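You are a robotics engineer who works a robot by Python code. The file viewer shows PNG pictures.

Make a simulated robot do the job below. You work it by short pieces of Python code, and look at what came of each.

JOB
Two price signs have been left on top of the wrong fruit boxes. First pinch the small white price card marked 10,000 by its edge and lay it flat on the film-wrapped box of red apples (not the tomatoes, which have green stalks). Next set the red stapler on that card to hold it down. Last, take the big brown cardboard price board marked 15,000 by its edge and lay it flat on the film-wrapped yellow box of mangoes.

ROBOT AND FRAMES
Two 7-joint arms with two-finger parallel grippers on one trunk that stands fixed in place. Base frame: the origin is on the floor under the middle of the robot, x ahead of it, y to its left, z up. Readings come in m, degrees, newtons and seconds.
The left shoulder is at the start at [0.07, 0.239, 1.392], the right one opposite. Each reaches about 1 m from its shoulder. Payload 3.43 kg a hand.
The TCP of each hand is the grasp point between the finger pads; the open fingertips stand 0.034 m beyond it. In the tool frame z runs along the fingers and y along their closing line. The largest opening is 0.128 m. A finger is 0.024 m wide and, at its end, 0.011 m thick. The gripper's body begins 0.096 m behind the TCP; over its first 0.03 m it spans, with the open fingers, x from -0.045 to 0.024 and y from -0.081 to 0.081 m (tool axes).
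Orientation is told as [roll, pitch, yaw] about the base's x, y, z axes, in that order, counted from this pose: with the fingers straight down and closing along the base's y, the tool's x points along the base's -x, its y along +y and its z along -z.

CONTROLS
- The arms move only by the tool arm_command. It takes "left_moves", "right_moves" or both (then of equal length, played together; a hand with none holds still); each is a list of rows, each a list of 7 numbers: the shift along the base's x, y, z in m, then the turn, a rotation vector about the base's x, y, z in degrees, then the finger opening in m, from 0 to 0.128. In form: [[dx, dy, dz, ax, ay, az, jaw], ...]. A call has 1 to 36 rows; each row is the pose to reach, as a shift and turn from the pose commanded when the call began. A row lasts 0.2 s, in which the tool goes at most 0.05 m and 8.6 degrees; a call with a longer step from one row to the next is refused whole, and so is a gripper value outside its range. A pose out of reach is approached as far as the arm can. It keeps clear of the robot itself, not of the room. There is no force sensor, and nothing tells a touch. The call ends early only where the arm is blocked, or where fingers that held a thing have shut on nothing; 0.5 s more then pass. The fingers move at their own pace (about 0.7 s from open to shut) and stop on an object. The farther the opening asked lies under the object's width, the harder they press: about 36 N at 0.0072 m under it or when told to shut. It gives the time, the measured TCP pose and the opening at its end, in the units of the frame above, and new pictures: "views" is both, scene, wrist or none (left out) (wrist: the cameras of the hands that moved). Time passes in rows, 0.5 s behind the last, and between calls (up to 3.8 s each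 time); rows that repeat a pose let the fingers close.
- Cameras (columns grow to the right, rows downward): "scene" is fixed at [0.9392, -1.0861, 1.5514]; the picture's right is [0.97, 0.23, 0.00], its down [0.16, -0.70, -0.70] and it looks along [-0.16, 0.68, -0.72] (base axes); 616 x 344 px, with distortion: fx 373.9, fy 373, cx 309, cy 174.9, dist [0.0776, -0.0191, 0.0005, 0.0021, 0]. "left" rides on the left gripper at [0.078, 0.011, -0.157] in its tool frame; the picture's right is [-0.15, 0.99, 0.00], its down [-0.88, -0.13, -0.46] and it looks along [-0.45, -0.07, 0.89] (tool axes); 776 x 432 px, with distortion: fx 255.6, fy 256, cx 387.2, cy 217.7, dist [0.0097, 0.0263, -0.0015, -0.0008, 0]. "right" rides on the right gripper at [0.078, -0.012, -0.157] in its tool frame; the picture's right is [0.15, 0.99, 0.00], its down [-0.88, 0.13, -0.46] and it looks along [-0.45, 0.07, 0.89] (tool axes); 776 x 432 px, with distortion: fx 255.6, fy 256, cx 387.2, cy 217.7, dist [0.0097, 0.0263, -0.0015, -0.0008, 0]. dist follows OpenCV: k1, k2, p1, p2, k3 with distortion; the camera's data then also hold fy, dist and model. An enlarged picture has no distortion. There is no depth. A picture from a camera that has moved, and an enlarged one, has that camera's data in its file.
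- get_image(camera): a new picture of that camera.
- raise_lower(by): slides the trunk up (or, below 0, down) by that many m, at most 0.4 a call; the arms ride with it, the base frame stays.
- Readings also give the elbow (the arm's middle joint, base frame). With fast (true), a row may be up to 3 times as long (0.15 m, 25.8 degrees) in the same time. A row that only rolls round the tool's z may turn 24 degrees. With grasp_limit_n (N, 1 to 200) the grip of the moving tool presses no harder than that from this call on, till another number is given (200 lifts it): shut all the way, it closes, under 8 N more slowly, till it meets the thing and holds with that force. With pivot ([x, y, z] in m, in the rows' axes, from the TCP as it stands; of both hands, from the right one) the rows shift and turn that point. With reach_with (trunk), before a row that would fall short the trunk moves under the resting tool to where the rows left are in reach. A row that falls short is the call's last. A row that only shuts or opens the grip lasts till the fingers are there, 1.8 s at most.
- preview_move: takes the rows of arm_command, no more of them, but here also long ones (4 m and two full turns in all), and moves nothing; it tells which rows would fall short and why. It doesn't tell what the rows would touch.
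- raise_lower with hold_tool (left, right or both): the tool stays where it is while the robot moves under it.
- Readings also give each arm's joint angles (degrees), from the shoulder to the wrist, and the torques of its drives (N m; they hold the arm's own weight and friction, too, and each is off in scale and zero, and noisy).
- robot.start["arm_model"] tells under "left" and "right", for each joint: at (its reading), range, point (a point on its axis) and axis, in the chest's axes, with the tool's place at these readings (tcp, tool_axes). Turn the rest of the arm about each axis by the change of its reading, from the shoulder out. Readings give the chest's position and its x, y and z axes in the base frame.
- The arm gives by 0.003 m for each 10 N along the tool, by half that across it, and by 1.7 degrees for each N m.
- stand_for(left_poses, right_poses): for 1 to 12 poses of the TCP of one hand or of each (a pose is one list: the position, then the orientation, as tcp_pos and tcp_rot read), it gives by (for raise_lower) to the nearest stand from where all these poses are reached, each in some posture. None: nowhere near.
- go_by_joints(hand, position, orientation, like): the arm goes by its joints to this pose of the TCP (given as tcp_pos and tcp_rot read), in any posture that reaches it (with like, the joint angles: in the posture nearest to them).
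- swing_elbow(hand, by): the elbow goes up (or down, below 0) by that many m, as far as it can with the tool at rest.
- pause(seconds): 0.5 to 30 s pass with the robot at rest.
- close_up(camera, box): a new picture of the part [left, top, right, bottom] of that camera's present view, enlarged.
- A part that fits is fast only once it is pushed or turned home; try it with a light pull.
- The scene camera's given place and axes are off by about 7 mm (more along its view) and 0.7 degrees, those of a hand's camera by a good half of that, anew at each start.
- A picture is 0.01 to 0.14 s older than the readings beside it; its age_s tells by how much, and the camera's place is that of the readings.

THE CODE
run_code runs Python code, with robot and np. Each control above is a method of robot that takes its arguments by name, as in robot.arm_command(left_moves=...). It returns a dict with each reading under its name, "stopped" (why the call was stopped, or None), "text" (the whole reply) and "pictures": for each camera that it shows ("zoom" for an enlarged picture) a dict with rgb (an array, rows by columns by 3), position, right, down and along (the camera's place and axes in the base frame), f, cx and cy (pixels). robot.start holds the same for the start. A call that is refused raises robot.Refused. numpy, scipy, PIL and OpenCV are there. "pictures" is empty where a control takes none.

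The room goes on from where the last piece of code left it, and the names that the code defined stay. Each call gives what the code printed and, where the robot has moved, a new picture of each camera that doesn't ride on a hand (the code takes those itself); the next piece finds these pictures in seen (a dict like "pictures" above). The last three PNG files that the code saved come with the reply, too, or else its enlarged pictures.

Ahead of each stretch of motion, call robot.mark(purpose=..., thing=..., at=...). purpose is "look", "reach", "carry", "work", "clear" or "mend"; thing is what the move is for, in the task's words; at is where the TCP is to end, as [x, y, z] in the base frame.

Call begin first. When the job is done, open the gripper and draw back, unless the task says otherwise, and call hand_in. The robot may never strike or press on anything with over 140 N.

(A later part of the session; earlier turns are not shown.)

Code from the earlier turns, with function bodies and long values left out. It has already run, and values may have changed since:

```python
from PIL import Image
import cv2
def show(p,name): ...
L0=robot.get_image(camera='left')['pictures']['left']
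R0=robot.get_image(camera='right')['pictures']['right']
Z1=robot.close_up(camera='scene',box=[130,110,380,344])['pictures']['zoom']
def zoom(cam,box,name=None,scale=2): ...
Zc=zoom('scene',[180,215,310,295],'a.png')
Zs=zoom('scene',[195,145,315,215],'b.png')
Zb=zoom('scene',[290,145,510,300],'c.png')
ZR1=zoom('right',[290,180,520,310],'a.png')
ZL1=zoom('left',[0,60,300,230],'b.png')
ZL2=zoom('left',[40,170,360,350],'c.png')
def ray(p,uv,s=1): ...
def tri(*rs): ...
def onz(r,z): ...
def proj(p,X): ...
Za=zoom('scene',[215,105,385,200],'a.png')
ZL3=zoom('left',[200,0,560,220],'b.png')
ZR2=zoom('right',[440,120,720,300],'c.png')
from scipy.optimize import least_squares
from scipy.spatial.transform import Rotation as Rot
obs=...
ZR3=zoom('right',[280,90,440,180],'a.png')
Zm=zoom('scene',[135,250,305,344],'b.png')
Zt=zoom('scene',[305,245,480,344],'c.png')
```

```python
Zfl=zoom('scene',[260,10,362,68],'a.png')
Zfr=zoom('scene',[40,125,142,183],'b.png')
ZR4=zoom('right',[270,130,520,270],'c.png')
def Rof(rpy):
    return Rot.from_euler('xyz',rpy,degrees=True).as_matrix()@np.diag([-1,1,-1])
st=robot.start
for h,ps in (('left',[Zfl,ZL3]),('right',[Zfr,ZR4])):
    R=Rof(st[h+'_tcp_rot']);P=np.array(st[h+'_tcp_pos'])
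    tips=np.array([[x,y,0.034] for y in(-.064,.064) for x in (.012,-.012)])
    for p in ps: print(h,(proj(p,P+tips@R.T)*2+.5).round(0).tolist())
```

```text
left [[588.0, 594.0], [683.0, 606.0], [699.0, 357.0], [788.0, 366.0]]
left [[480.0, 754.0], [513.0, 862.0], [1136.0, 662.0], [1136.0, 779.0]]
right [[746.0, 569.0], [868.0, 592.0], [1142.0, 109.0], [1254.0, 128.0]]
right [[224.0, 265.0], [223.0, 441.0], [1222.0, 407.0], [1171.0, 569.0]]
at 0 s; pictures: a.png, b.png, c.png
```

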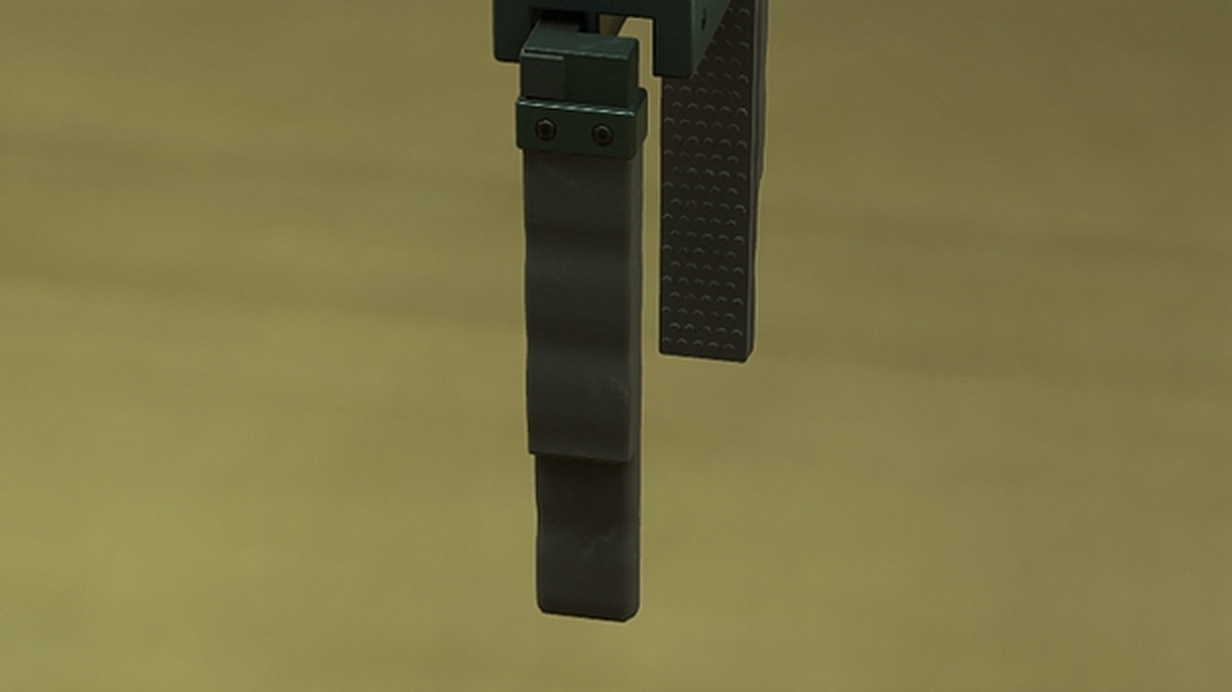

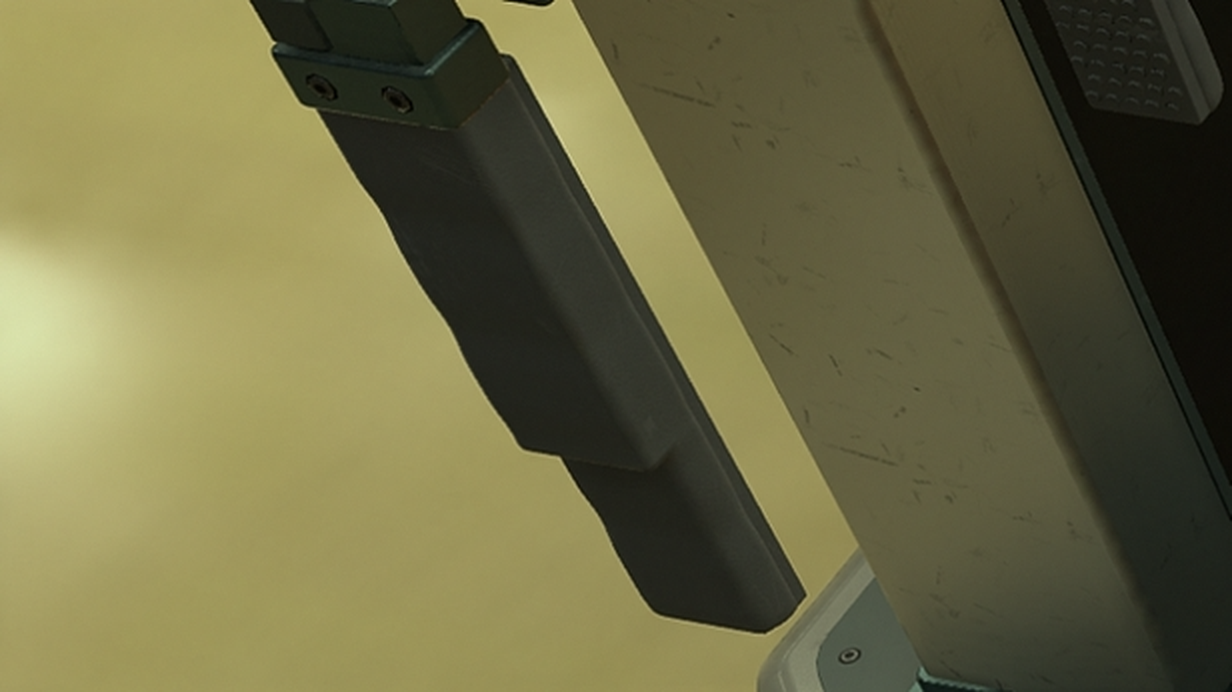

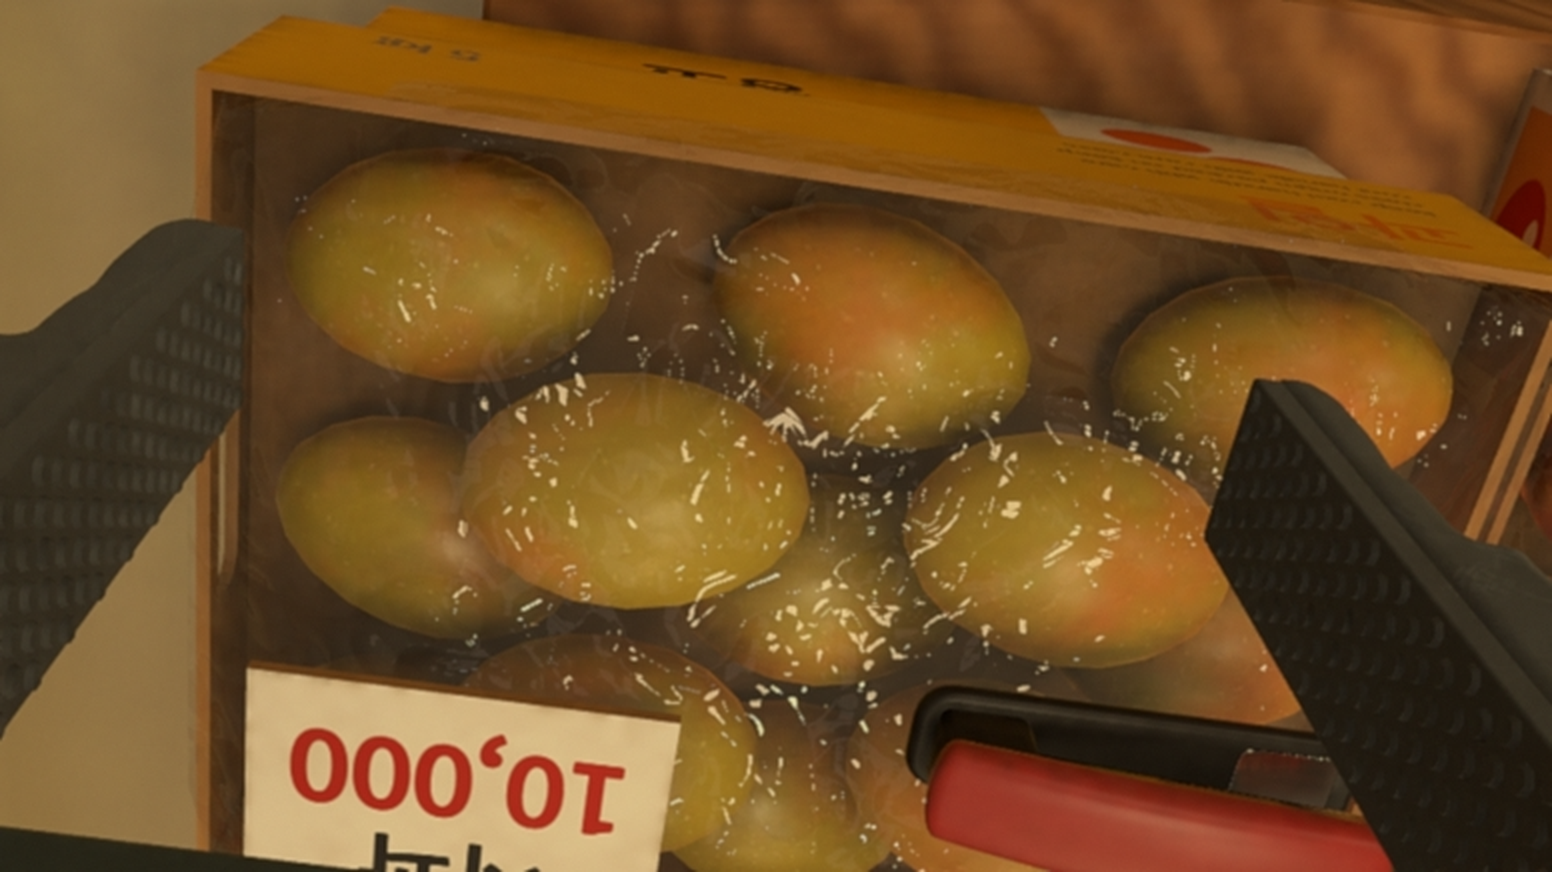

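```python
obs['B3b']=obs['B3b'][:2]
obs['m_mm']=[('S',Zm,(83,345),2),('R',ZR3,(210,492),2)]
obs['m_pm'][0]=('S',Zm,(983,552),2)
obs['m_mm_bot']=[('S',Zm,(174,481),2),('R',ZR3,(346,406),2)]
def tipw(h,x,y,s=st): return np.array(s[h+'_tcp_pos'])+Rof(s[h+'_tcp_rot'])@np.array([x,y,.034])
known=[('S',Zfl,(659,353),2,tipw('left',.012,.064)),('S',Zfl,(746,362),2,tipw('left',-.012,.064)),
('S',Zfr,(806,596),2,tipw('right',-.012,-.064)),('S',Zfr,(1090,106),2,tipw('right',.012,.064)),('S',Zfr,(1201,124),2,tipw('right',-.012,.064)),
('L',ZL3,(486,757),2,tipw('left',.012,-.064)),('L',ZL3,(514,866),2,tipw('left',-.012,-.064)),('L',ZL3,(1162,660),2,tipw('left',.012,.064)),('L',ZL3,(1161,775),2,tipw('left',-.012,.064)),
('R',ZR4,(243,230),2,tipw('right',.012,-.064)),('R',ZR4,(240,408),2,tipw('right',-.012,-.064)),('R',ZR4,(1255,380),2,tipw('right',.012,.064)),('R',ZR4,(1205,538),2,tipw('right',-.012,.064))]
CAL={c:np.zeros(6) for c in 'SLR'}
def cal(c,p,C=None):
    v=(C or CAL)[c]; M=np.stack([p['right'],p['down'],p['along']],1)
    M2=M@Rot.from_rotvec(v[3:]).as_matrix()
    q=dict(p);q['position']=p['position']+M@v[:3];q['right'],q['down'],q['along']=M2.T
    return q
level=[['c_mp','c_mm','c_pp'],['b_mm','b_mp'],['m_pp','m_pm','m_mp','m_mm'],['a_pp','a_mp']]
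def BA():
    global CAL,PT
    keys=list(obs)
    x0=np.concatenate([np.zeros(18)]+[tri(*[ray(p,uv,s) for _,p,uv,s in obs[k]])[0] for k in keys])
    def f(x):
        C={c:x[6*i:6*i+6] for i,c in enumerate('SLR')};P=dict(zip(keys,x[18:].reshape(-1,3)));r=[]
        r+=list(C['S'][:3]/[.004,.004,.007])+list(C['S'][3:]/np.radians(.45))
        for c in 'LR': r+=list(C[c][:3]/.0025)+list(C[c][3:]/np.radians(.25))
        for k in keys:
            for c,p,uv,s in obs[k]:
                o,d=ray(cal(c,p,C),uv,s); r+=list(np.cross(P[k]-o,d)/.0008)
        for c,p,uv,s,X in known:
            o,d=ray(cal(c,p,C),uv,s); r+=list(np.cross(X-o,d)/(.0015 if c=='S' else .0005))
        for g in level:
            z=np.array([P[k][2] for k in g]); r+=list((z-z.mean())/.0007)
        return np.array(r)
    so=least_squares(f,x0)
    CAL={c:so.x[6*i:6*i+6] for i,c in enumerate('SLR')};PT=dict(zip(keys,so.x[18:].reshape(-1,3)))
    sd=np.sqrt(np.diag(np.linalg.inv(so.jac.T@so.jac)))[18:].reshape(-1,3)
    print('cost',so.cost)
    for c in CAL: print(c,CAL[c][:3],np.degrees(CAL[c][3:]))
    for k,s_ in zip(keys,sd): print(k,PT[k],s_,tri(*[ray(cal(c,p),uv,s) for c,p,uv,s in obs[k]])[1])
BA()
def cr(c,p,uv,s=2): return ray(cal(c,p),uv,s)
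zb=PT['b_mm'][2]
print('board',[onz(cr('S',Zb,uv),zb) for uv in [(986,174),(1038,607)]])
print('card pm',onz(cr('S',Zc,(671,629)),PT['c_mm'][2]))
print('apple',onz(cr('L',ZL3,(561,841)),PT['a_pp'][2]),onz(cr('R',ZR2,(617,142)),PT['a_pp'][2]))
```

```text
cost 16.92883971604117
S [0.0034 0.0031 0.0038] [0.0997 0.2536 0.2631]
L [-0.002  -0.0011  0.0059] [-0.1416 -0.1531  0.045 ]
R [-0.0034  0.0033  0.0029] [-0.1317  0.0418 -0.0805]
c_mp [ 0.6213 -0.5691  0.7488] [0.001  0.0008 0.0012] [0.0005 0.0006 0.0005]
c_mm [ 0.6212 -0.7083  0.749 ] [0.0011 0.0009 0.0013] [0.0002 0.0002]
c_pp [ 0.7207 -0.5686  0.749 ] [0.0011 0.0011 0.0012] [0.0001 0.0001]
b_mm [ 0.823  -0.5974  0.7957] [0.0012 0.0012 0.0012] [0.0002 0.0002]
b_mp [ 0.8241 -0.2996  0.7954] [0.001  0.001  0.0011] [0. 0.]
m_pp [ 0.7737 -0.2892  0.6687] [0.0011 0.001  0.0013] [0. 0.]
m_pm [ 0.7731 -0.7483  0.6684] [0.0014 0.0012 0.0015] [0.0003 0.0003]
m_mp [ 0.4553 -0.2904  0.6685] [0.001  0.0012 0.0015] [0.0004 0.0004]
a_pp [0.9142 0.121  0.5585] [0.0015 0.0015 0.0021] [0.0002 0.0002]
a_mp [0.4161 0.1216 0.5583] [0.0014 0.0022 0.0022] [0. 0.]
A2b [0.6159 0.0128 0.6264] [0.001  0.0011 0.0019] [0.0003 0.0002 0.0002]
A2t [0.6178 0.0188 0.6375] [0.001  0.0011 0.0019] [0.0006 0.0004 0.0003]
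A3b [ 0.7163 -0.0071  0.6248] [0.0011 0.0011 0.0019] [0.0002 0.0002]
A4t [0.8105 0.0358 0.628 ] [0.0012 0.0012 0.0019] [0. 0.]
B2b [ 0.6226 -0.0949  0.6249] [0.001  0.0009 0.0017] [0.0001 0.0001 0.0001]
B3b [ 0.7244 -0.0866  0.6196] [0.0011 0.001  0.0017] [0.0001 0.0001]
B4b [ 0.809  -0.1173  0.6239] [0.0011 0.001  0.0017] [0.0006 0.0006]
B4t [ 0.8113 -0.1206  0.6383] [0.0011 0.001  0.0016] [0.0002 0.0002]
m_mm [ 0.4549 -0.7479  0.6682] [0.0011 0.0011 0.0014] [0.0003 0.0003]
m_mm_bot [ 0.4545 -0.7472  0.5588] [0.0013 0.0012 0.0022] [0.0002 0.0002]
board [array([ 1.2437, -0.2996,  0.7957]), array([ 1.243 , -0.597 ,  0.7957])]
card pm [ 0.7208 -0.7083  0.749 ]
apple [ 0.9128 -0.2191  0.5585] [ 0.416  -0.2199  0.5585]
at 0 s; pictures: none, as the robot has not moved
```

```python
def onplane(r,ax,val):
    o,d=r; return o+d*(val-o[ax])/d[ax]
print('card thick',onplane(cr('S',Zc,(322,561)),1,-0.7083),onplane(cr('L',ZL1,(349,656)),1,-0.5686),onplane(cr('L',ZL1,(132,355)),1,-0.5691))
print('board thick',onplane(cr('S',Zt,(16,10)),1,-0.5974),onplane(cr('S',Zt,(18,18)),1,-0.5974),onplane(cr('L',ZL2,(913,301)),1,-0.2996))
print('stapler base',[onz(cr('S',Zs,uv),0.745) for uv in [(420,615),(535,632),(686,295)]],[onz(cr('L',ZL1,uv),0.745) for uv in [(750,153),(806,270)]],[onz(cr('R',ZR1,uv),0.745) for uv in [(875,405),(1290,455),(850,490)]])
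print('anvil',tri(cr('S',Zs,(637,347)),cr('R',ZR1,(1190,560))))
print('stapler rear top',tri(cr('S',Zs,(410,520)),cr('R',ZR1,(893,478)),cr('L',ZL1,(172,243))),tri(cr('S',Zs,(520,545)),cr('R',ZR1,(875,565)),cr('L',ZL1,(245,355))))
print('stapler front top',tri(cr('S',Zs,(607,165)),cr('L',ZL1,(590,235))))
for nm,r in [('S apple',cr('S',Za,(650,123))),('R apple',cr('R',ZR2,(1060,572)))]:
    print(nm,[onplane(r,1,y) for y in (0.12,0.08,0.04)])
for nm,r in [('S mango',cr('S',Zs,(850,300)))]:
    print(nm,[onplane(r,1,y) for y in (-.29,-.33,-.37)])
print('tomato',onz(cr('S',Zt,(163,320)),.7185),onz(cr('S',Zt,(1051,506)),.7185), onz(cr('L',ZL2,(1200,375)),.7185))
p=zoom('left',[0,150,130,223]);ZL5=p
im=p['rgb'].astype(float);im=np.clip((im-np.percentile(im,5))*2.0,0,255).astype('uint8');Image.fromarray(im).resize((1552,872),Image.LANCZOS).save('a.png')
p=zoom('scene',[140,160,260,300]);Z6=p
im=p['rgb'].astype(float);im=np.clip(im*1.7,0,255).astype('uint8');Image.fromarray(im).resize((1232,692),Image.LANCZOS).save('b.png')
p=zoom('scene',[220,110,322,168]);Z7=p
im=p['rgb'].astype(float);im=np.clip((im-70)*3,0,255).astype('uint8');Image.fromarray(im).resize((1232,692),Image.LANCZOS).save('c.png')
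```

```text
card thick [ 0.621  -0.7083  0.7445] [ 0.7215 -0.5686  0.7443] [ 0.6218 -0.5691  0.7437]
board thick [ 0.8231 -0.5974  0.7916] [ 0.8238 -0.5974  0.787 ] [ 0.825  -0.2996  0.7903]
stapler base [array([ 0.5979, -0.4899,  0.745 ]), array([ 0.6313, -0.4885,  0.745 ]), array([ 0.6319, -0.354 ,  0.745 ])] [array([ 0.5979, -0.3487,  0.745 ]), array([ 0.6297, -0.349 ,  0.745 ])] [array([ 0.5983, -0.4913,  0.745 ]), array([ 0.5972, -0.3627,  0.745 ]), array([ 0.6295, -0.4926,  0.745 ])]
anvil (array([ 0.6298, -0.3891,  0.7588]), array([0.0008, 0.0008]))
stapler rear top (array([ 0.5993, -0.4884,  0.7819]), array([0.0017, 0.0018, 0.0008])) (array([ 0.6297, -0.4885,  0.7815]), array([0.0017, 0.0005, 0.0016]))
stapler front top (array([ 0.6145, -0.358 ,  0.7993]), array([0.0004, 0.0004]))
S apple [array([0.6482, 0.12  , 0.5897]), array([0.6579, 0.08  , 0.6215]), array([0.6677, 0.04  , 0.6532])]
R apple [array([0.6069, 0.12  , 0.5764]), array([0.5918, 0.08  , 0.6102]), array([0.5768, 0.04  , 0.644 ])]
S mango [array([ 0.6615, -0.29  ,  0.6855]), array([ 0.6756, -0.33  ,  0.7288]), array([ 0.6898, -0.37  ,  0.7721])]
tomato [ 0.8881 -0.6592  0.7185] [ 1.1774 -0.6587  0.7185] [ 0.9136 -0.2435  0.7185]
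at 0 s; pictures: a.png, b.png, c.png
```

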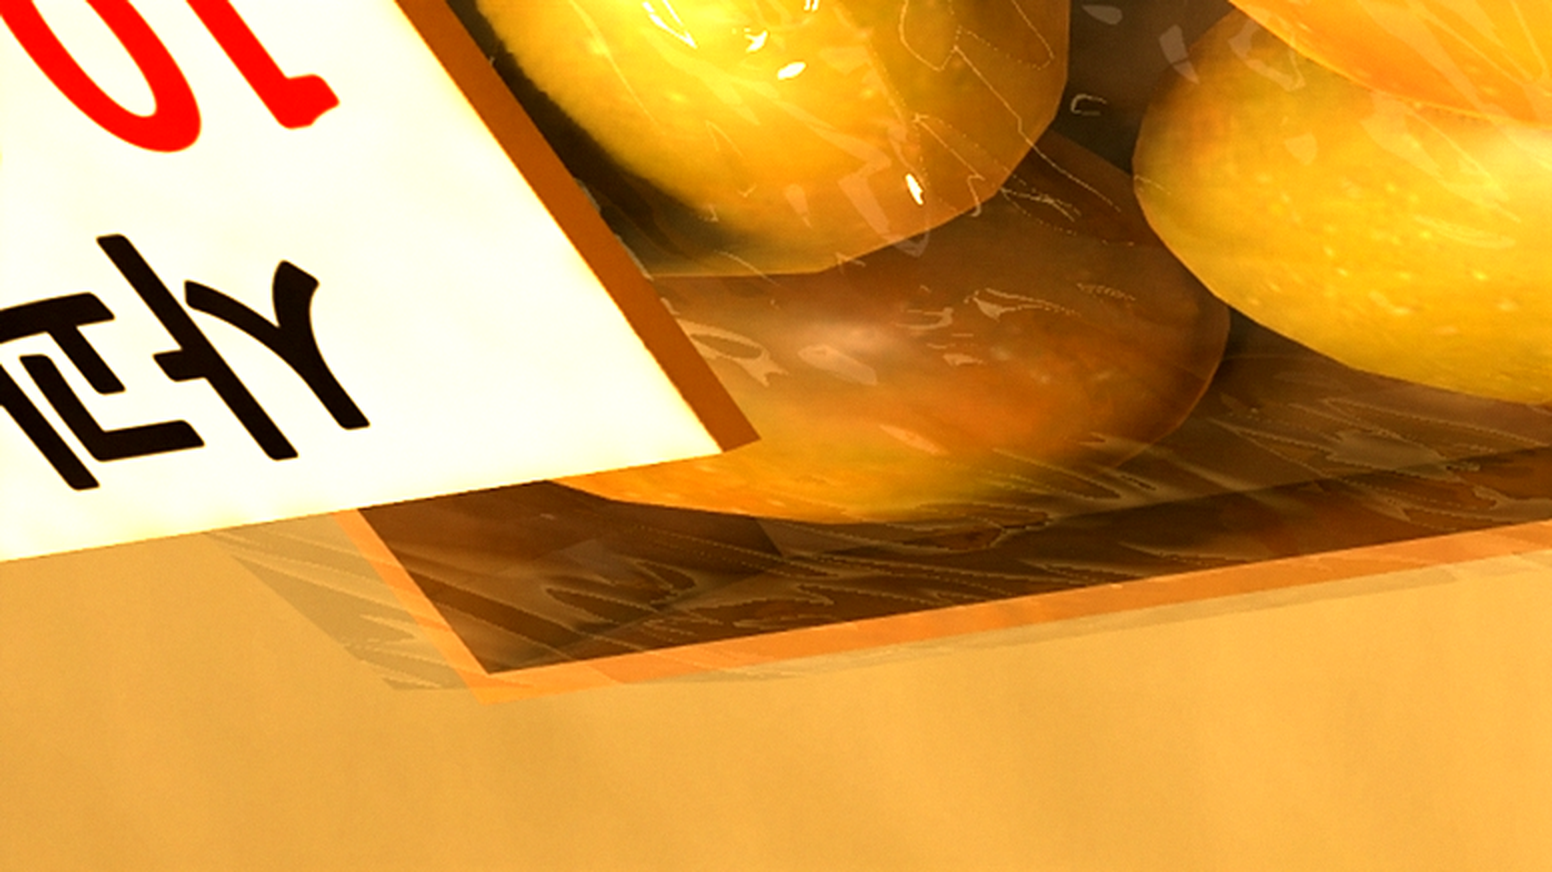

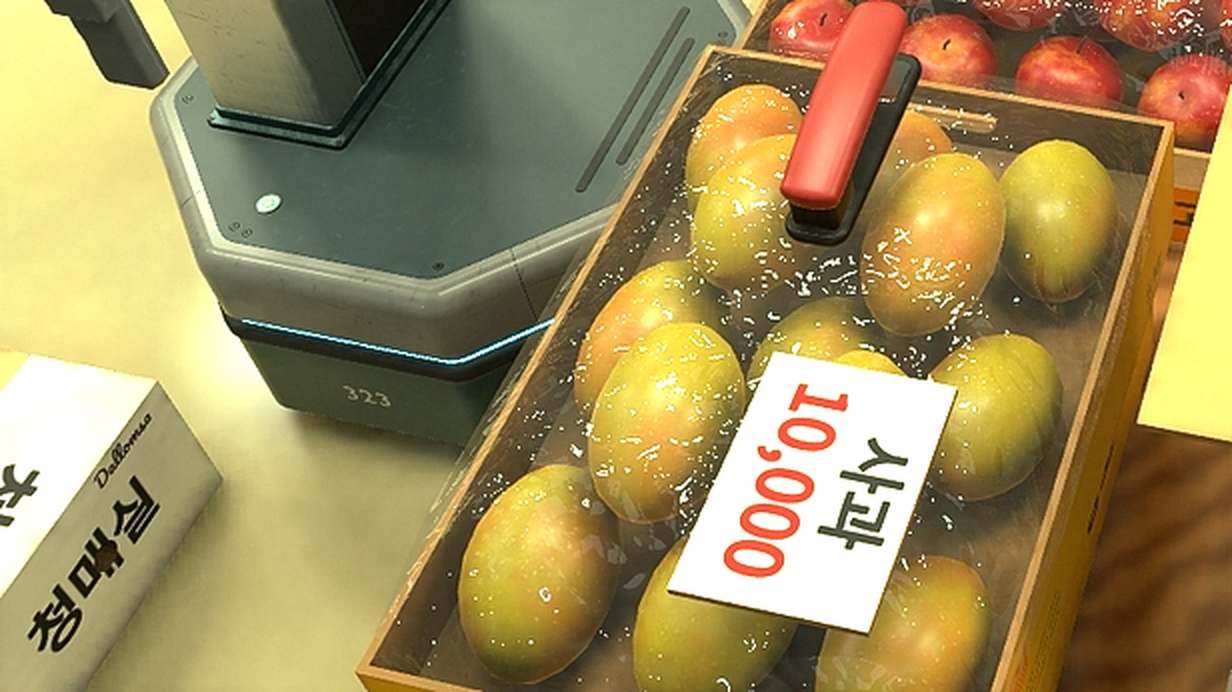

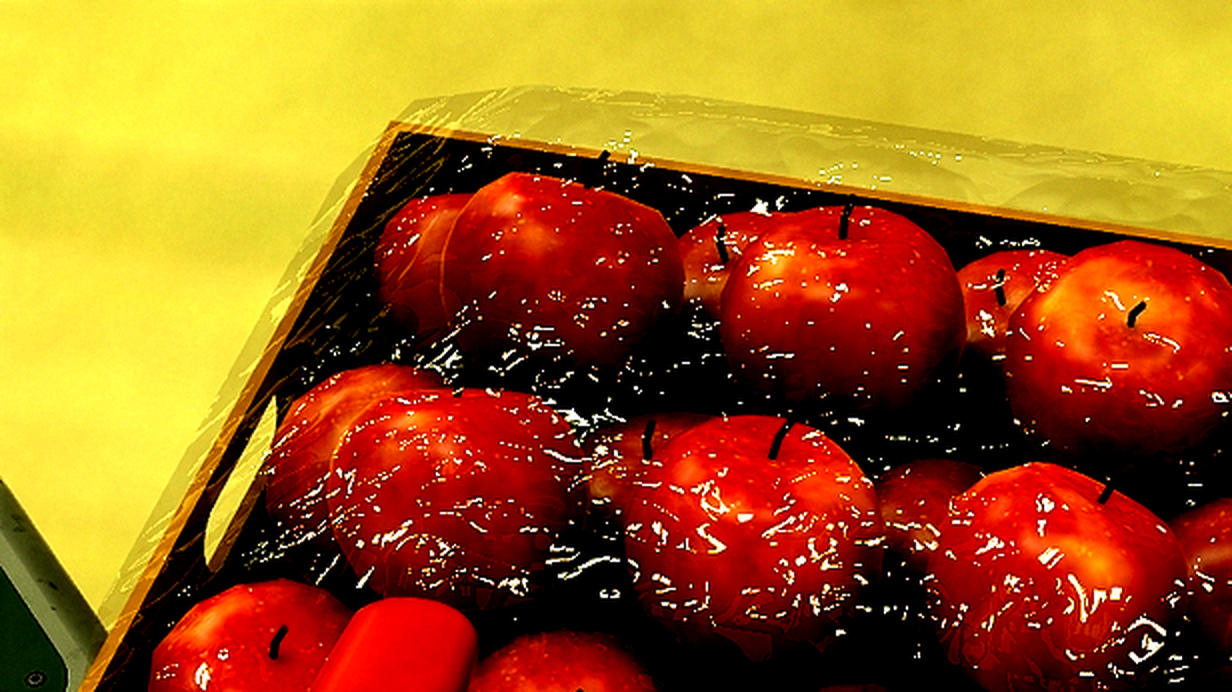

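```python
Zg=zoom('scene',[0,20,230,190],'a.png')
def totool(h,r,s=st):
    R=Rof(s[h+'_tcp_rot']);P=np.array(s[h+'_tcp_pos']);return R.T@(r[0]-P),R.T@r[1]
for uv in [(168,312),(115,378),(632,262),(712,335),(130,385),(690,340)]:
    print(uv,onplane(totool('left',cr('L',L0,uv,1)),0,0.02))
def Rp(psi,th=0,up=1):
    psi,th=np.radians([psi,th])
    z=np.array([np.cos(psi)*np.cos(th),np.sin(psi)*np.cos(th),-np.sin(th)])
    x=up*np.array([-np.sin(psi),np.cos(psi),0]);return np.stack([x,np.cross(z,x),z],1)
def rpy(R): return Rot.from_matrix(R@np.diag([-1,1,-1])).as_euler('xyz',degrees=True)
for up in (1,-1):
  for psi in (30,40,45,50,55):
    R=Rp(psi,0,up);P=np.array([0.645,-0.688,0.747])-0.034*R[:,2]
    r=robot.stand_for(right_poses=[list(P)+list(rpy(R)),list(P-0.05*R[:,2])+list(rpy(R))])
    print(up,psi,r['text'])
p=zoom('right',[560,150,720,290]);ZR5=p
im=p['rgb'].astype(float);m=np.median(im[:,600:],axis=(0,1));im=np.clip((im-m)*4+150,0,255).astype('uint8');Image.fromarray(im).resize((1552,872),Image.LANCZOS).save('b.png')
```

```text
(168, 312) [ 0.02   -0.0719 -0.0912]
(115, 378) [ 0.02   -0.0676 -0.1115]
(632, 262) [ 0.02    0.0691 -0.092 ]
(712, 335) [ 0.02    0.0644 -0.1143]
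(130, 385) [ 0.02   -0.0617 -0.1139]
(690, 340) [ 0.02    0.0601 -0.1152]
1 30 by: -0.6
1 40 by: None
1 45 by: None
1 50 by: None
1 55 by: None
-1 30 by: -0.6
-1 40 by: None
-1 45 by: None
-1 50 by: None
-1 55 by: None
at 0 s; pictures: scene, a.png, b.png
```

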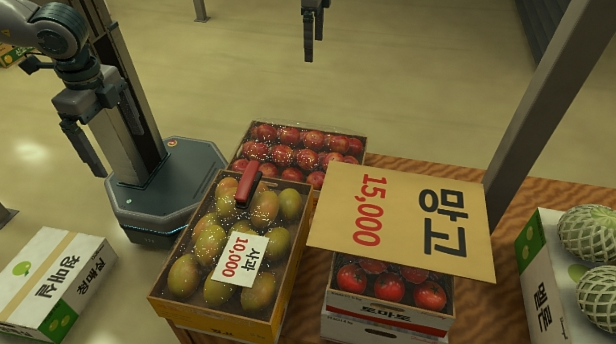

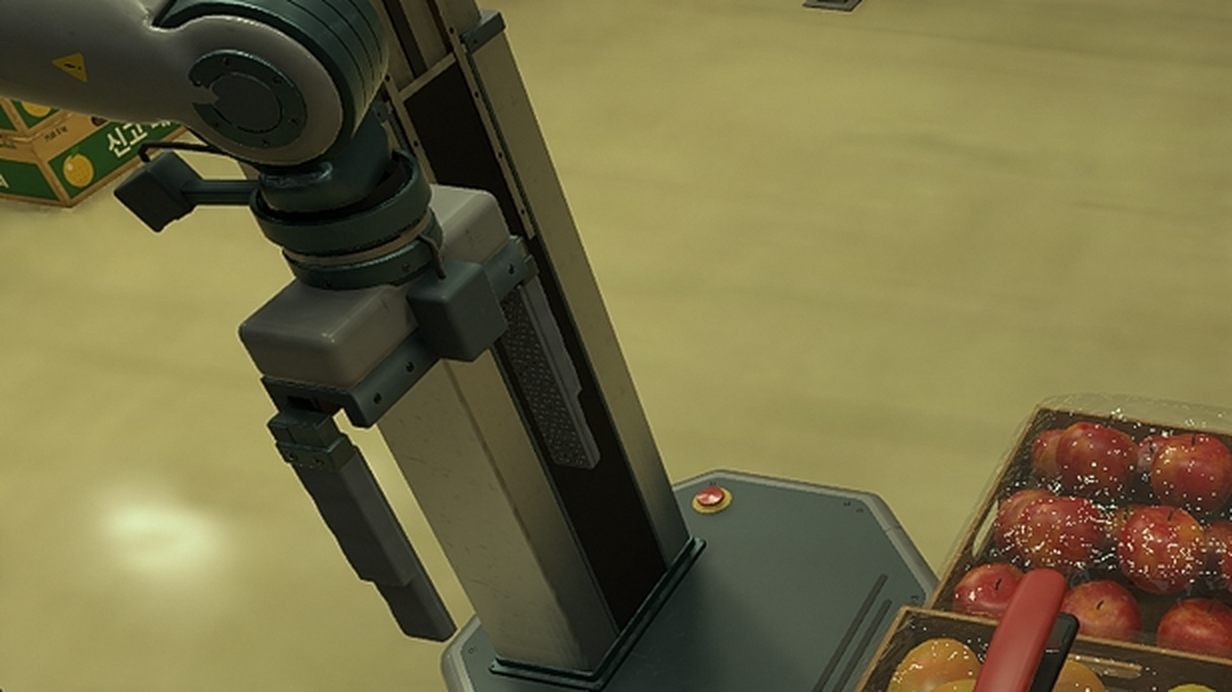

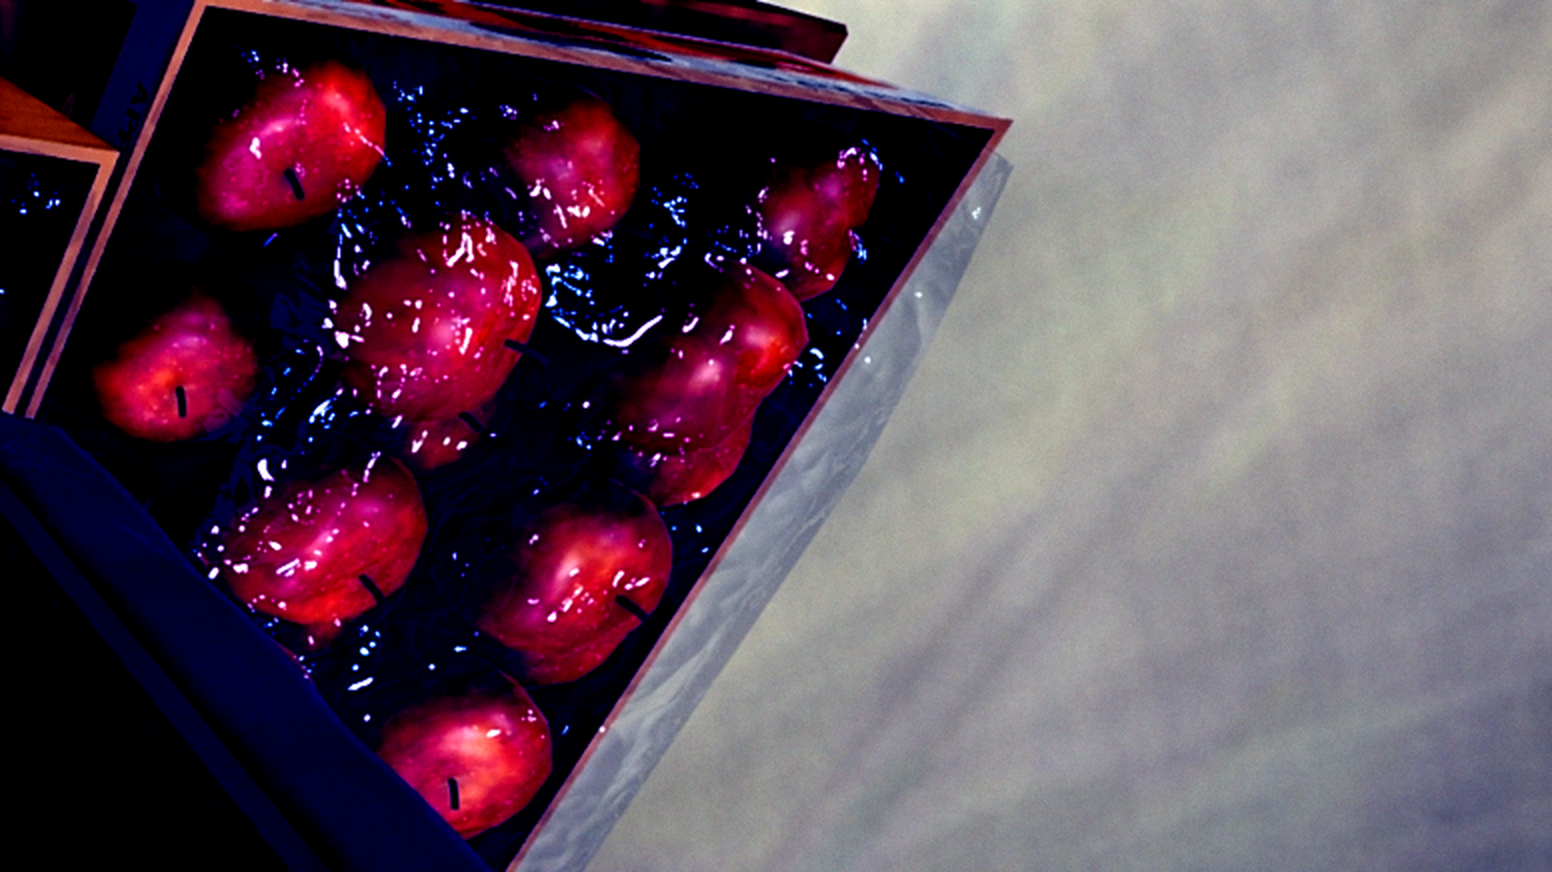

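```python
print([onplane(cr('R',ZR5,(770,598)),1,y) for y in (0.12,0.08,0.04)])
def pose(P,R): return list(map(float,P))+list(map(float,rpy(R)))
for th in (0,8):
  for psi in (35,38,41,44):
    R=Rp(psi,th,1);P=np.array([0.645,-0.690,0.747])-0.034*R[:,2]
    r=robot.stand_for(right_poses=[pose(P,R)])
    print(th,psi,r['text'],np.linalg.norm((P-0.236*R[:,2]-[.069,-.2395,0])[:2]))
for psi in (0,20,40):
    R=Rp(psi,8,1);P=np.array([0.49,-0.08,0.64])-0.034*R[:,2]
    print('place',psi,robot.stand_for(right_poses=[pose(P,R)])['text'])
R=Rp(0,12,1);P=np.array([0.87,-0.45,0.793])-0.034*R[:,2]
print('board',robot.stand_for(right_poses=[pose(P,R)])['text'])
R=Rp(0,0,1);P=np.array([0.45,-0.52,0.747])-0.034*R[:,2]
print('board pl',robot.stand_for(right_poses=[pose(P,R)])['text'])
for t in (0,15,30):
    R=Rot.from_euler('x',-t,degrees=True).as_matrix()@Rof([0,0,-90])
    print('stapler L',t,robot.stand_for(left_poses=[pose([.615,-.42,.785],R)])['text'])
print(robot.stand_for(right_poses=[pose([.615,-.42,.785],Rof([0,0,90])),pose([.55,-.05,.68],Rof([0,0,60]))])['text'])
```

```text
[array([0.6249, 0.12  , 0.588 ]), array([0.6088, 0.08  , 0.6212]), array([0.5927, 0.04  , 0.6543])]
0 35 by: -0.6 0.7016916258695632
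0 38 by: -0.6 0.7157481067391223
0 41 by: None 0.7297128628097694
0 44 by: None 0.7435538583614681
8 35 by: -0.6 0.7014846979524109
8 38 by: -0.6 0.7154097391431044
8 41 by: -0.6 0.7292462963333618
8 44 by: None 0.7429624421104086
place 0 by: -0.2
place 20 by: -0.2
place 40 by: -0.2
board by: -0.4
board pl by: -0.2
stapler L 0 by: None
stapler L 15 by: None
stapler L 30 by: None
by: -0.2
at 0 s; pictures: scene
```

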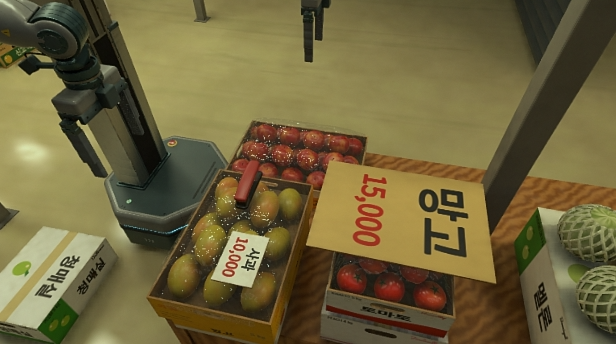

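```python
from scipy.spatial.transform import Slerp
from scipy.interpolate import PchipInterpolator
cur=dict(robot.start)
def PR(h,s=None):
    s=s or cur; return np.array(s[h+'_tcp_pos'],float),Rof(s[h+'_tcp_rot'])
def path(h,wps,n=None,vmax=0.04,wmax=7.0,start=None):
    P0,R0_=start or PR(h); j0=min(0.128,max(0,cur[h+'_opening'])) if h not in JAW else JAW[h]
    Ps=np.array([P0]+[w[0] for w in wps],float);Rs=Rot.from_matrix([R0_]+[w[1] for w in wps]);Js=np.array([j0]+[w[2] for w in wps])
    d=np.maximum(np.maximum(np.linalg.norm(np.diff(Ps,axis=0),axis=1)/vmax,np.degrees((Rs[1:]*Rs[:-1].inv()).magnitude())/wmax),1e-3)
    t=np.r_[0,np.cumsum(d)]
    if n is None: n=max(2,int(np.ceil(t[-1]+1.2)))
    w=np.ones(n);w[0]=.5;w[-1]=.4
    s=np.clip(np.cumsum(w)/w.sum()*t[-1],0,t[-1])
    P=PchipInterpolator(t,Ps)(s);R=Slerp(t,Rs)(s);J=np.interp(s,t,Js)
    rv=np.degrees((R*Rot.from_matrix(R0_).inv()).as_rotvec())
    return np.c_[P-P0,rv,J].round(5).tolist()
JAW={}
def rep(r,h='right'):
    print('t',r['time'],'stopped',r['stopped'])
    for k in ('_tcp_pos','_tcp_rot','_opening','_joint angles','_joint torques','_elbow'): print(h+k,r[h+k])
    print('chest',r['chest position'])
    P,R=PR(h,r);z=R[:,2];print('tip',P+.034*z,'yaw',np.degrees(np.arctan2(z[1],z[0])).round(1),'pitch',np.degrees(-np.arcsin(z[2])).round(1),'roll',np.degrees(np.arcsin(R[2,0])).round(1))
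def go(views='wrist',**kw):
    global cur
    r=robot.arm_command(views=views,**kw);cur=r
    for h in ('left','right'):
        if h+'_moves' in kw: JAW[h]=kw[h+'_moves'][-1][6]; rep(r,h)
    return r
Rpre=Rp(27,6);Ppre=np.array([0.555,-0.745,1.265])-0.034*Rpre[:,2]
rr=path('right',[(Ppre,Rpre,0.06)])
ll=path('left',[([0.50,0.33,1.20],Rof([0,0,0]),0.128)],n=len(rr))
print(len(rr))
pv=robot.preview_move(left_moves=ll,right_moves=rr);print(pv)
```

```text
16
{'stopped': None, 'text': 'every row is in reach', 'every row is in reach': '', 'pictures': {}}
at 0 s; pictures: scene
```

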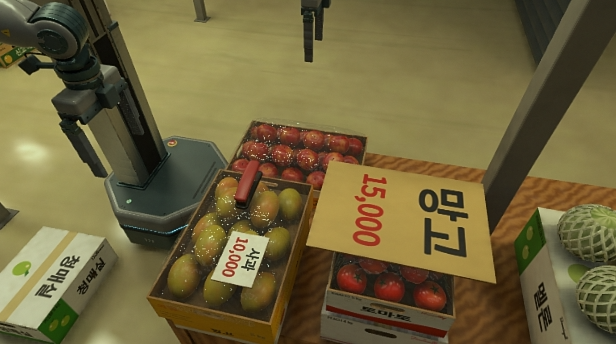

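```python
ll=path('left',[([0.50,0.36,1.12],Rof([0,0,0]),0.128)],n=len(rr))
print(robot.preview_move(left_moves=ll,right_moves=rr)['text'])
robot.mark(purpose='reach',thing='small white price card marked 10,000',at=[0.62,-0.71,0.75])
r=go(left_moves=ll,right_moves=rr,views='none')
cur=robot.raise_lower(by=-0.4);rep(cur);rep(cur,'left')
R1=robot.get_image(camera='right')['pictures']['right'];show(R1,'a.png')
```

```text
every row is in reach
t 4.8 stopped None
left_tcp_pos [0.4996, 0.3618, 1.1208]
left_tcp_rot [0.1, 0.0, 0.0]
left_opening 0.1278
left_joint angles [61.3, 63.0, -59.1, 120.2, 81.4, -100.5, 53.0]
left_joint torques [13.12, 10.99, 7.85, 3.02, 0.35, -0.43, -0.06]
left_elbow [0.2706, 0.6092, 1.3022]
chest [0.0039, -0.0012, 1.392]
tip [0.4996 0.3619 1.0868] yaw 90.0 pitch 89.9 roll 0.0
t 4.8 stopped None
right_tcp_pos [0.5205, -0.7607, 1.2717]
right_tcp_rot [83.9, -0.1, -62.9]
right_opening 0.059
right_joint angles [-0.5, 60.8, 43.4, 67.0, 120.4, -74.5, 23.3]
right_joint torques [4.6, 34.09, 9.69, 8.86, 0.85, 0.42, 0.01]
right_elbow [0.092, -0.6248, 1.2023]
chest [0.0039, -0.0012, 1.392]
tip [ 0.5506 -0.7453  1.2681] yaw 27.1 pitch 6.1 roll -0.1
t 10.3 stopped None
right_tcp_pos [0.5211, -0.7575, 0.8742]
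right_tcp_rot [83.9, -0.1, -62.9]
right_opening 0.059
right_joint angles [-0.4, 60.7, 43.4, 67.0, 120.4, -74.5, 23.3]
right_joint torques [5.38, 34.3, 9.65, 8.0, 0.78, 0.31, -0.11]
right_elbow [0.0915, -0.6223, 0.8013]
chest [0.0023, -0.0008, 0.9919]
tip [ 0.5512 -0.7421  0.8706] yaw 27.1 pitch 6.1 roll -0.1
t 10.3 stopped None
left_tcp_pos [0.4985, 0.3618, 0.7211]
left_tcp_rot [0.1, 0.0, 0.0]
left_opening 0.1278
left_joint angles [62.2, 63.1, -60.2, 120.2, 81.6, -100.0, 53.1]
left_joint torques [14.16, 10.34, 8.72, 2.1, 0.09, -0.53, 0.14]
left_elbow [0.2707, 0.6072, 0.9021]
chest [0.0023, -0.0008, 0.9919]
tip [0.4985 0.3619 0.6871] yaw 90.0 pitch 89.9 roll 0.0
at 10 s; pictures: scene, a.png
```

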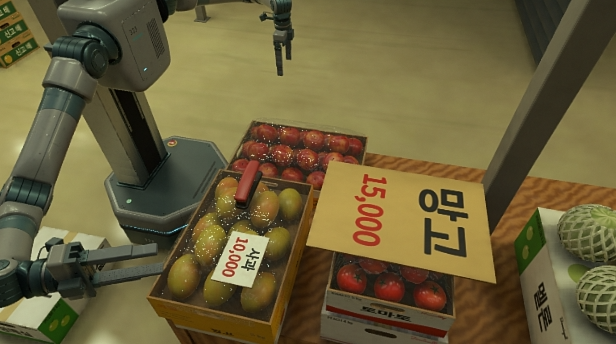

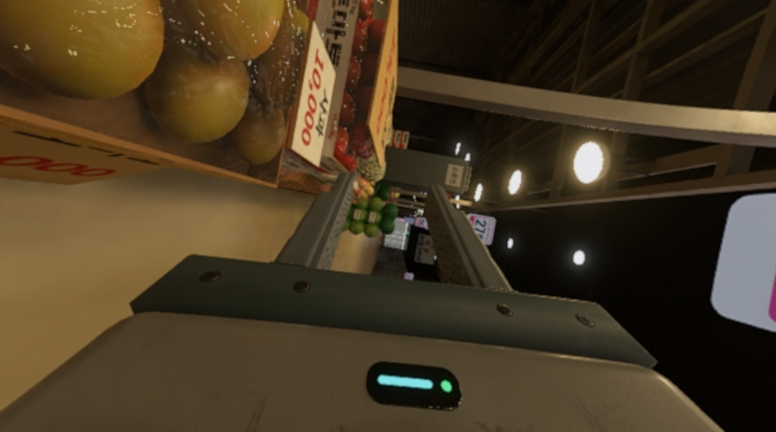

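```python
ZR6=zoom('right',[220,0,440,200]);s6=cur
cur=robot.raise_lower(by=-0.113);rep(cur)
R2=robot.get_image(camera='right')['pictures']['right'];show(R2,'a.png')
print(R2['position'])
c=proj(cal('R',R2),PT['c_mm'])[0];print(c)
ZR7=zoom('right',[int(c[0]-130),int(c[1]-95),int(c[0]+130),int(c[1]+55)],'b.png')
card=np.array([PT['c_mp'],PT['c_mm'],[.7208,-.7083,.749],PT['c_pp']])
print(proj(cal('R',ZR7),card)*2+.5)
```

```text
t 12.5 stopped None
right_tcp_pos [0.5202, -0.76, 0.76]
right_tcp_rot [83.9, -0.1, -62.9]
right_opening 0.059
right_joint angles [-0.5, 60.8, 43.3, 67.0, 120.5, -74.5, 23.3]
right_joint torques [4.7, 34.37, 9.53, 8.15, 0.88, 0.28, -0.14]
right_elbow [0.0934, -0.6258, 0.6871]
chest [0.0016, -0.0012, 0.8784]
tip [ 0.5503 -0.7446  0.7564] yaw 27.1 pitch 6.1 roll -0.1
[ 0.3436 -0.7616  0.7652]
[390.982  163.5772]
[[ 919.3442 -194.384 ]
 [ 781.5361  553.6536]
 [ 785.4215  638.853 ]
 [ 887.855    87.4776]]
at 12 s; pictures: scene, a.png, b.png
```

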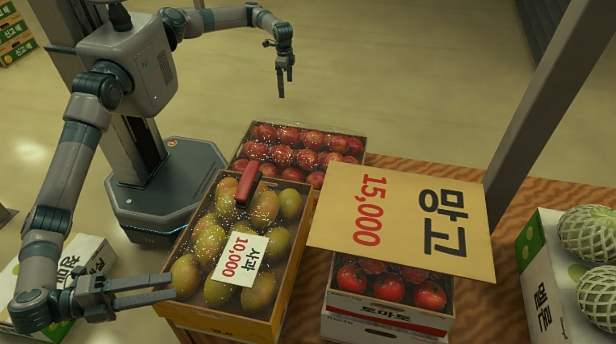

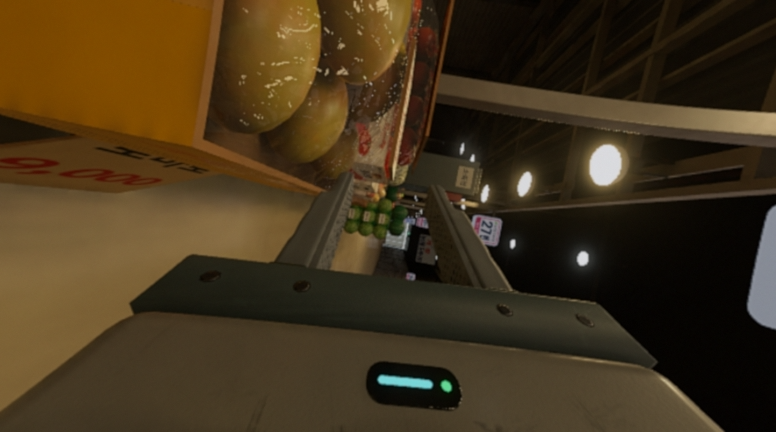

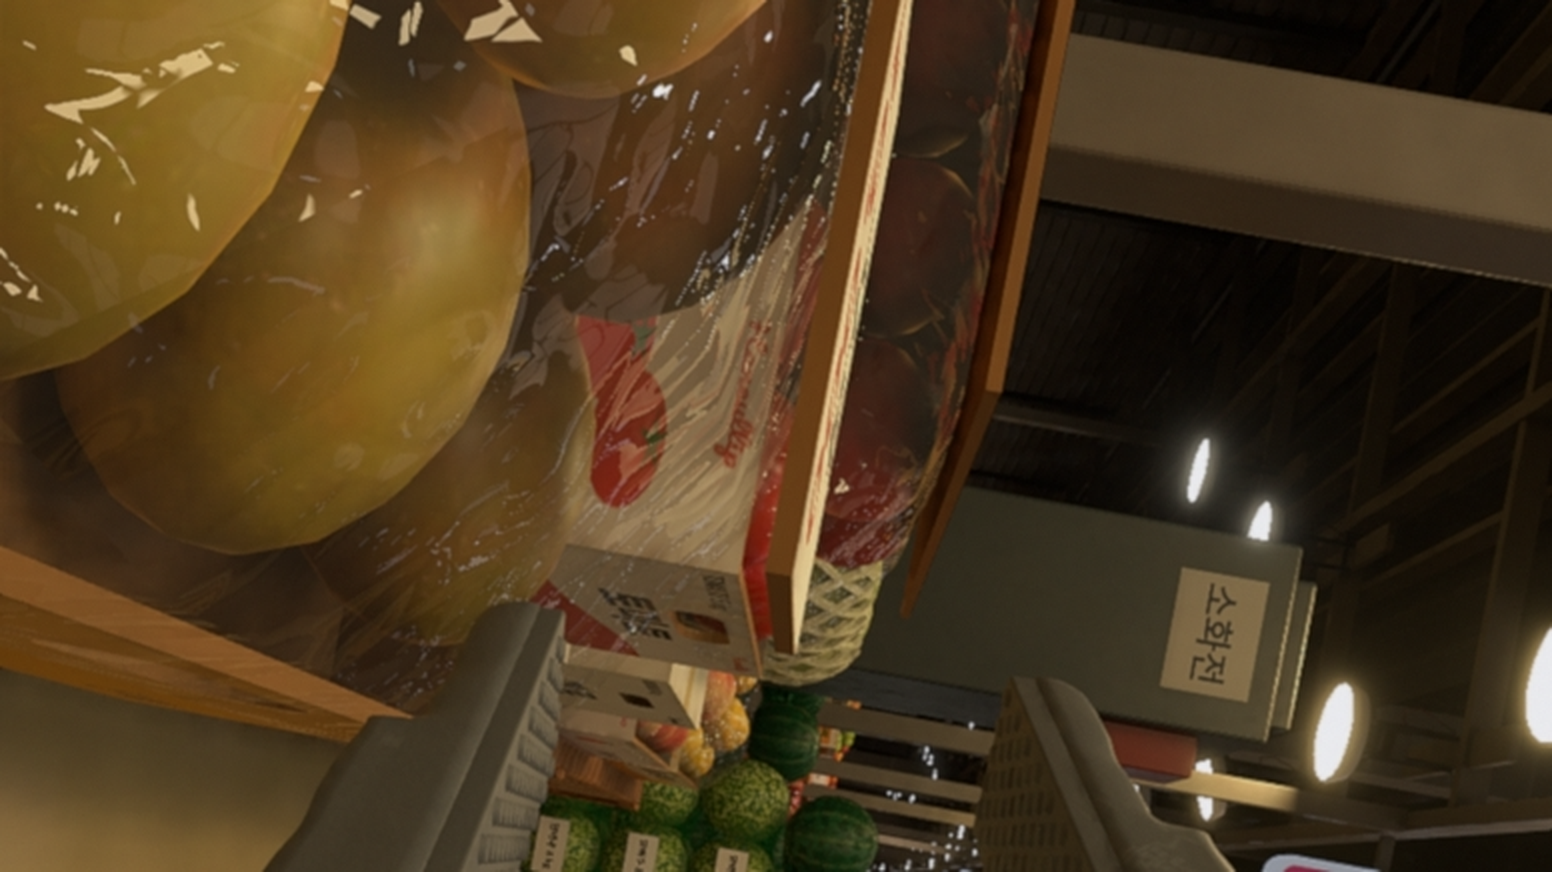

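```python
obs['c_mm'].append(('R',ZR7,(793,572),2))
obs['c_pm']=[('S',Zc,(671,629),2),('R',ZR7,(796,653),2)];level[0].append('c_pm')
obs['b_mm'].append(('R',ZR7,(1002,393),2))
BA()
ZR8=zoom('right',[310,110,440,183],'a.png')
def grid(p,c,name,ax,val,r1,r2,gain=1.3):
    im=cv2.resize(np.clip(p['rgb']*gain,0,255).astype('uint8'),None,fx=2,fy=2,interpolation=cv2.INTER_CUBIC)
    o=[i for i in range(3) if i!=ax]
    for a in r1:
        for b in r2:
            X=np.zeros(3);X[ax]=val;X[o[0]]=a;X[o[1]]=b
            u=(proj(cal(c,p),X)[0]*2+.5).round().astype(int)
            if abs(u).max()>5000: continue
            cv2.circle(im,tuple(map(int,u)),2,(0,255,255),-1)
            if b==r2[0]: cv2.putText(im,'%.2f'%a,(int(u[0])-60,int(u[1])),0,.5,(0,255,255),1)
            if a==r1[0]: cv2.putText(im,'%.2f'%b,(int(u[0])-20,int(u[1])+18),0,.5,(0,255,0),1)
    Image.fromarray(im).save(name)
grid(ZR8,'R','b.png',0,0.615,np.arange(-.73,-.63,.01),np.arange(.69,.755,.01))
Image.fromarray(ZR6['rgb']).resize((1552,872),Image.LANCZOS).save('c.png')
```

```text
cost 29.132659081626944
S [0.0031 0.0029 0.0016] [0.0305 0.253  0.3757]
L [-0.0012 -0.0014  0.0056] [-0.2319 -0.3839 -0.0041]
R [-0.0029  0.0036  0.0016] [-0.0614 -0.1425 -0.063 ]
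c_mp [ 0.6208 -0.5709  0.7502] [0.0009 0.0007 0.0008] [0.0001 0.0001 0.0001]
c_mm [ 0.6207 -0.7104  0.7507] [0.0011 0.0006 0.0006] [0.0004 0.0009 0.0008]
c_pp [ 0.7206 -0.5711  0.7505] [0.001  0.0009 0.0008] [0. 0.]
b_mm [ 0.8235 -0.6016  0.7973] [0.0011 0.0008 0.0007] [0.0012 0.0009 0.0015]
b_mp [ 0.8244 -0.3015  0.7961] [0.0009 0.0009 0.0008] [0.0001 0.0001]
m_pp [ 0.7739 -0.2913  0.6693] [0.001  0.0008 0.001 ] [0.0001 0.0001]
m_pm [ 0.7728 -0.7512  0.6699] [0.0013 0.001  0.0011] [0.0003 0.0003]
m_mp [ 0.4552 -0.2921  0.6693] [0.0009 0.001  0.0011] [0.0003 0.0003]
a_pp [0.9149 0.1191 0.5578] [0.0014 0.0014 0.0019] [0.0003 0.0003]
a_mp [0.4164 0.1203 0.5576] [0.0013 0.002  0.002 ] [0.0003 0.0003]
A2b [0.6162 0.0114 0.6257] [0.001  0.0009 0.0016] [0.0005 0.0002 0.0004]
A2t [0.6181 0.0175 0.6368] [0.001  0.001  0.0016] [0.0006 0.0004 0.0003]
A3b [ 0.7167 -0.0086  0.6242] [0.0011 0.001  0.0017] [0.0002 0.0002]
A4t [0.8111 0.0343 0.6272] [0.0011 0.0011 0.0017] [0. 0.]
B2b [ 0.6227 -0.0964  0.6245] [0.001  0.0008 0.0014] [0.0002 0.0001 0.0002]
B3b [ 0.7248 -0.0882  0.6192] [0.001  0.0009 0.0015] [0. 0.]
B4b [ 0.8094 -0.1191  0.6235] [0.0011 0.0009 0.0014] [0.0005 0.0005]
B4t [ 0.8117 -0.1224  0.6379] [0.0011 0.0009 0.0014] [0.0001 0.0001]
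m_mm [ 0.454  -0.7496  0.6691] [0.001  0.0009 0.0011] [0.0004 0.0004]
m_mm_bot [ 0.4535 -0.7491  0.5595] [0.0011 0.001  0.0019] [0.0003 0.0003]
c_pm [ 0.7208 -0.711   0.751 ] [0.0013 0.0007 0.0007] [0.0001 0.0001]
at 12 s; pictures: a.png, b.png, c.png
```

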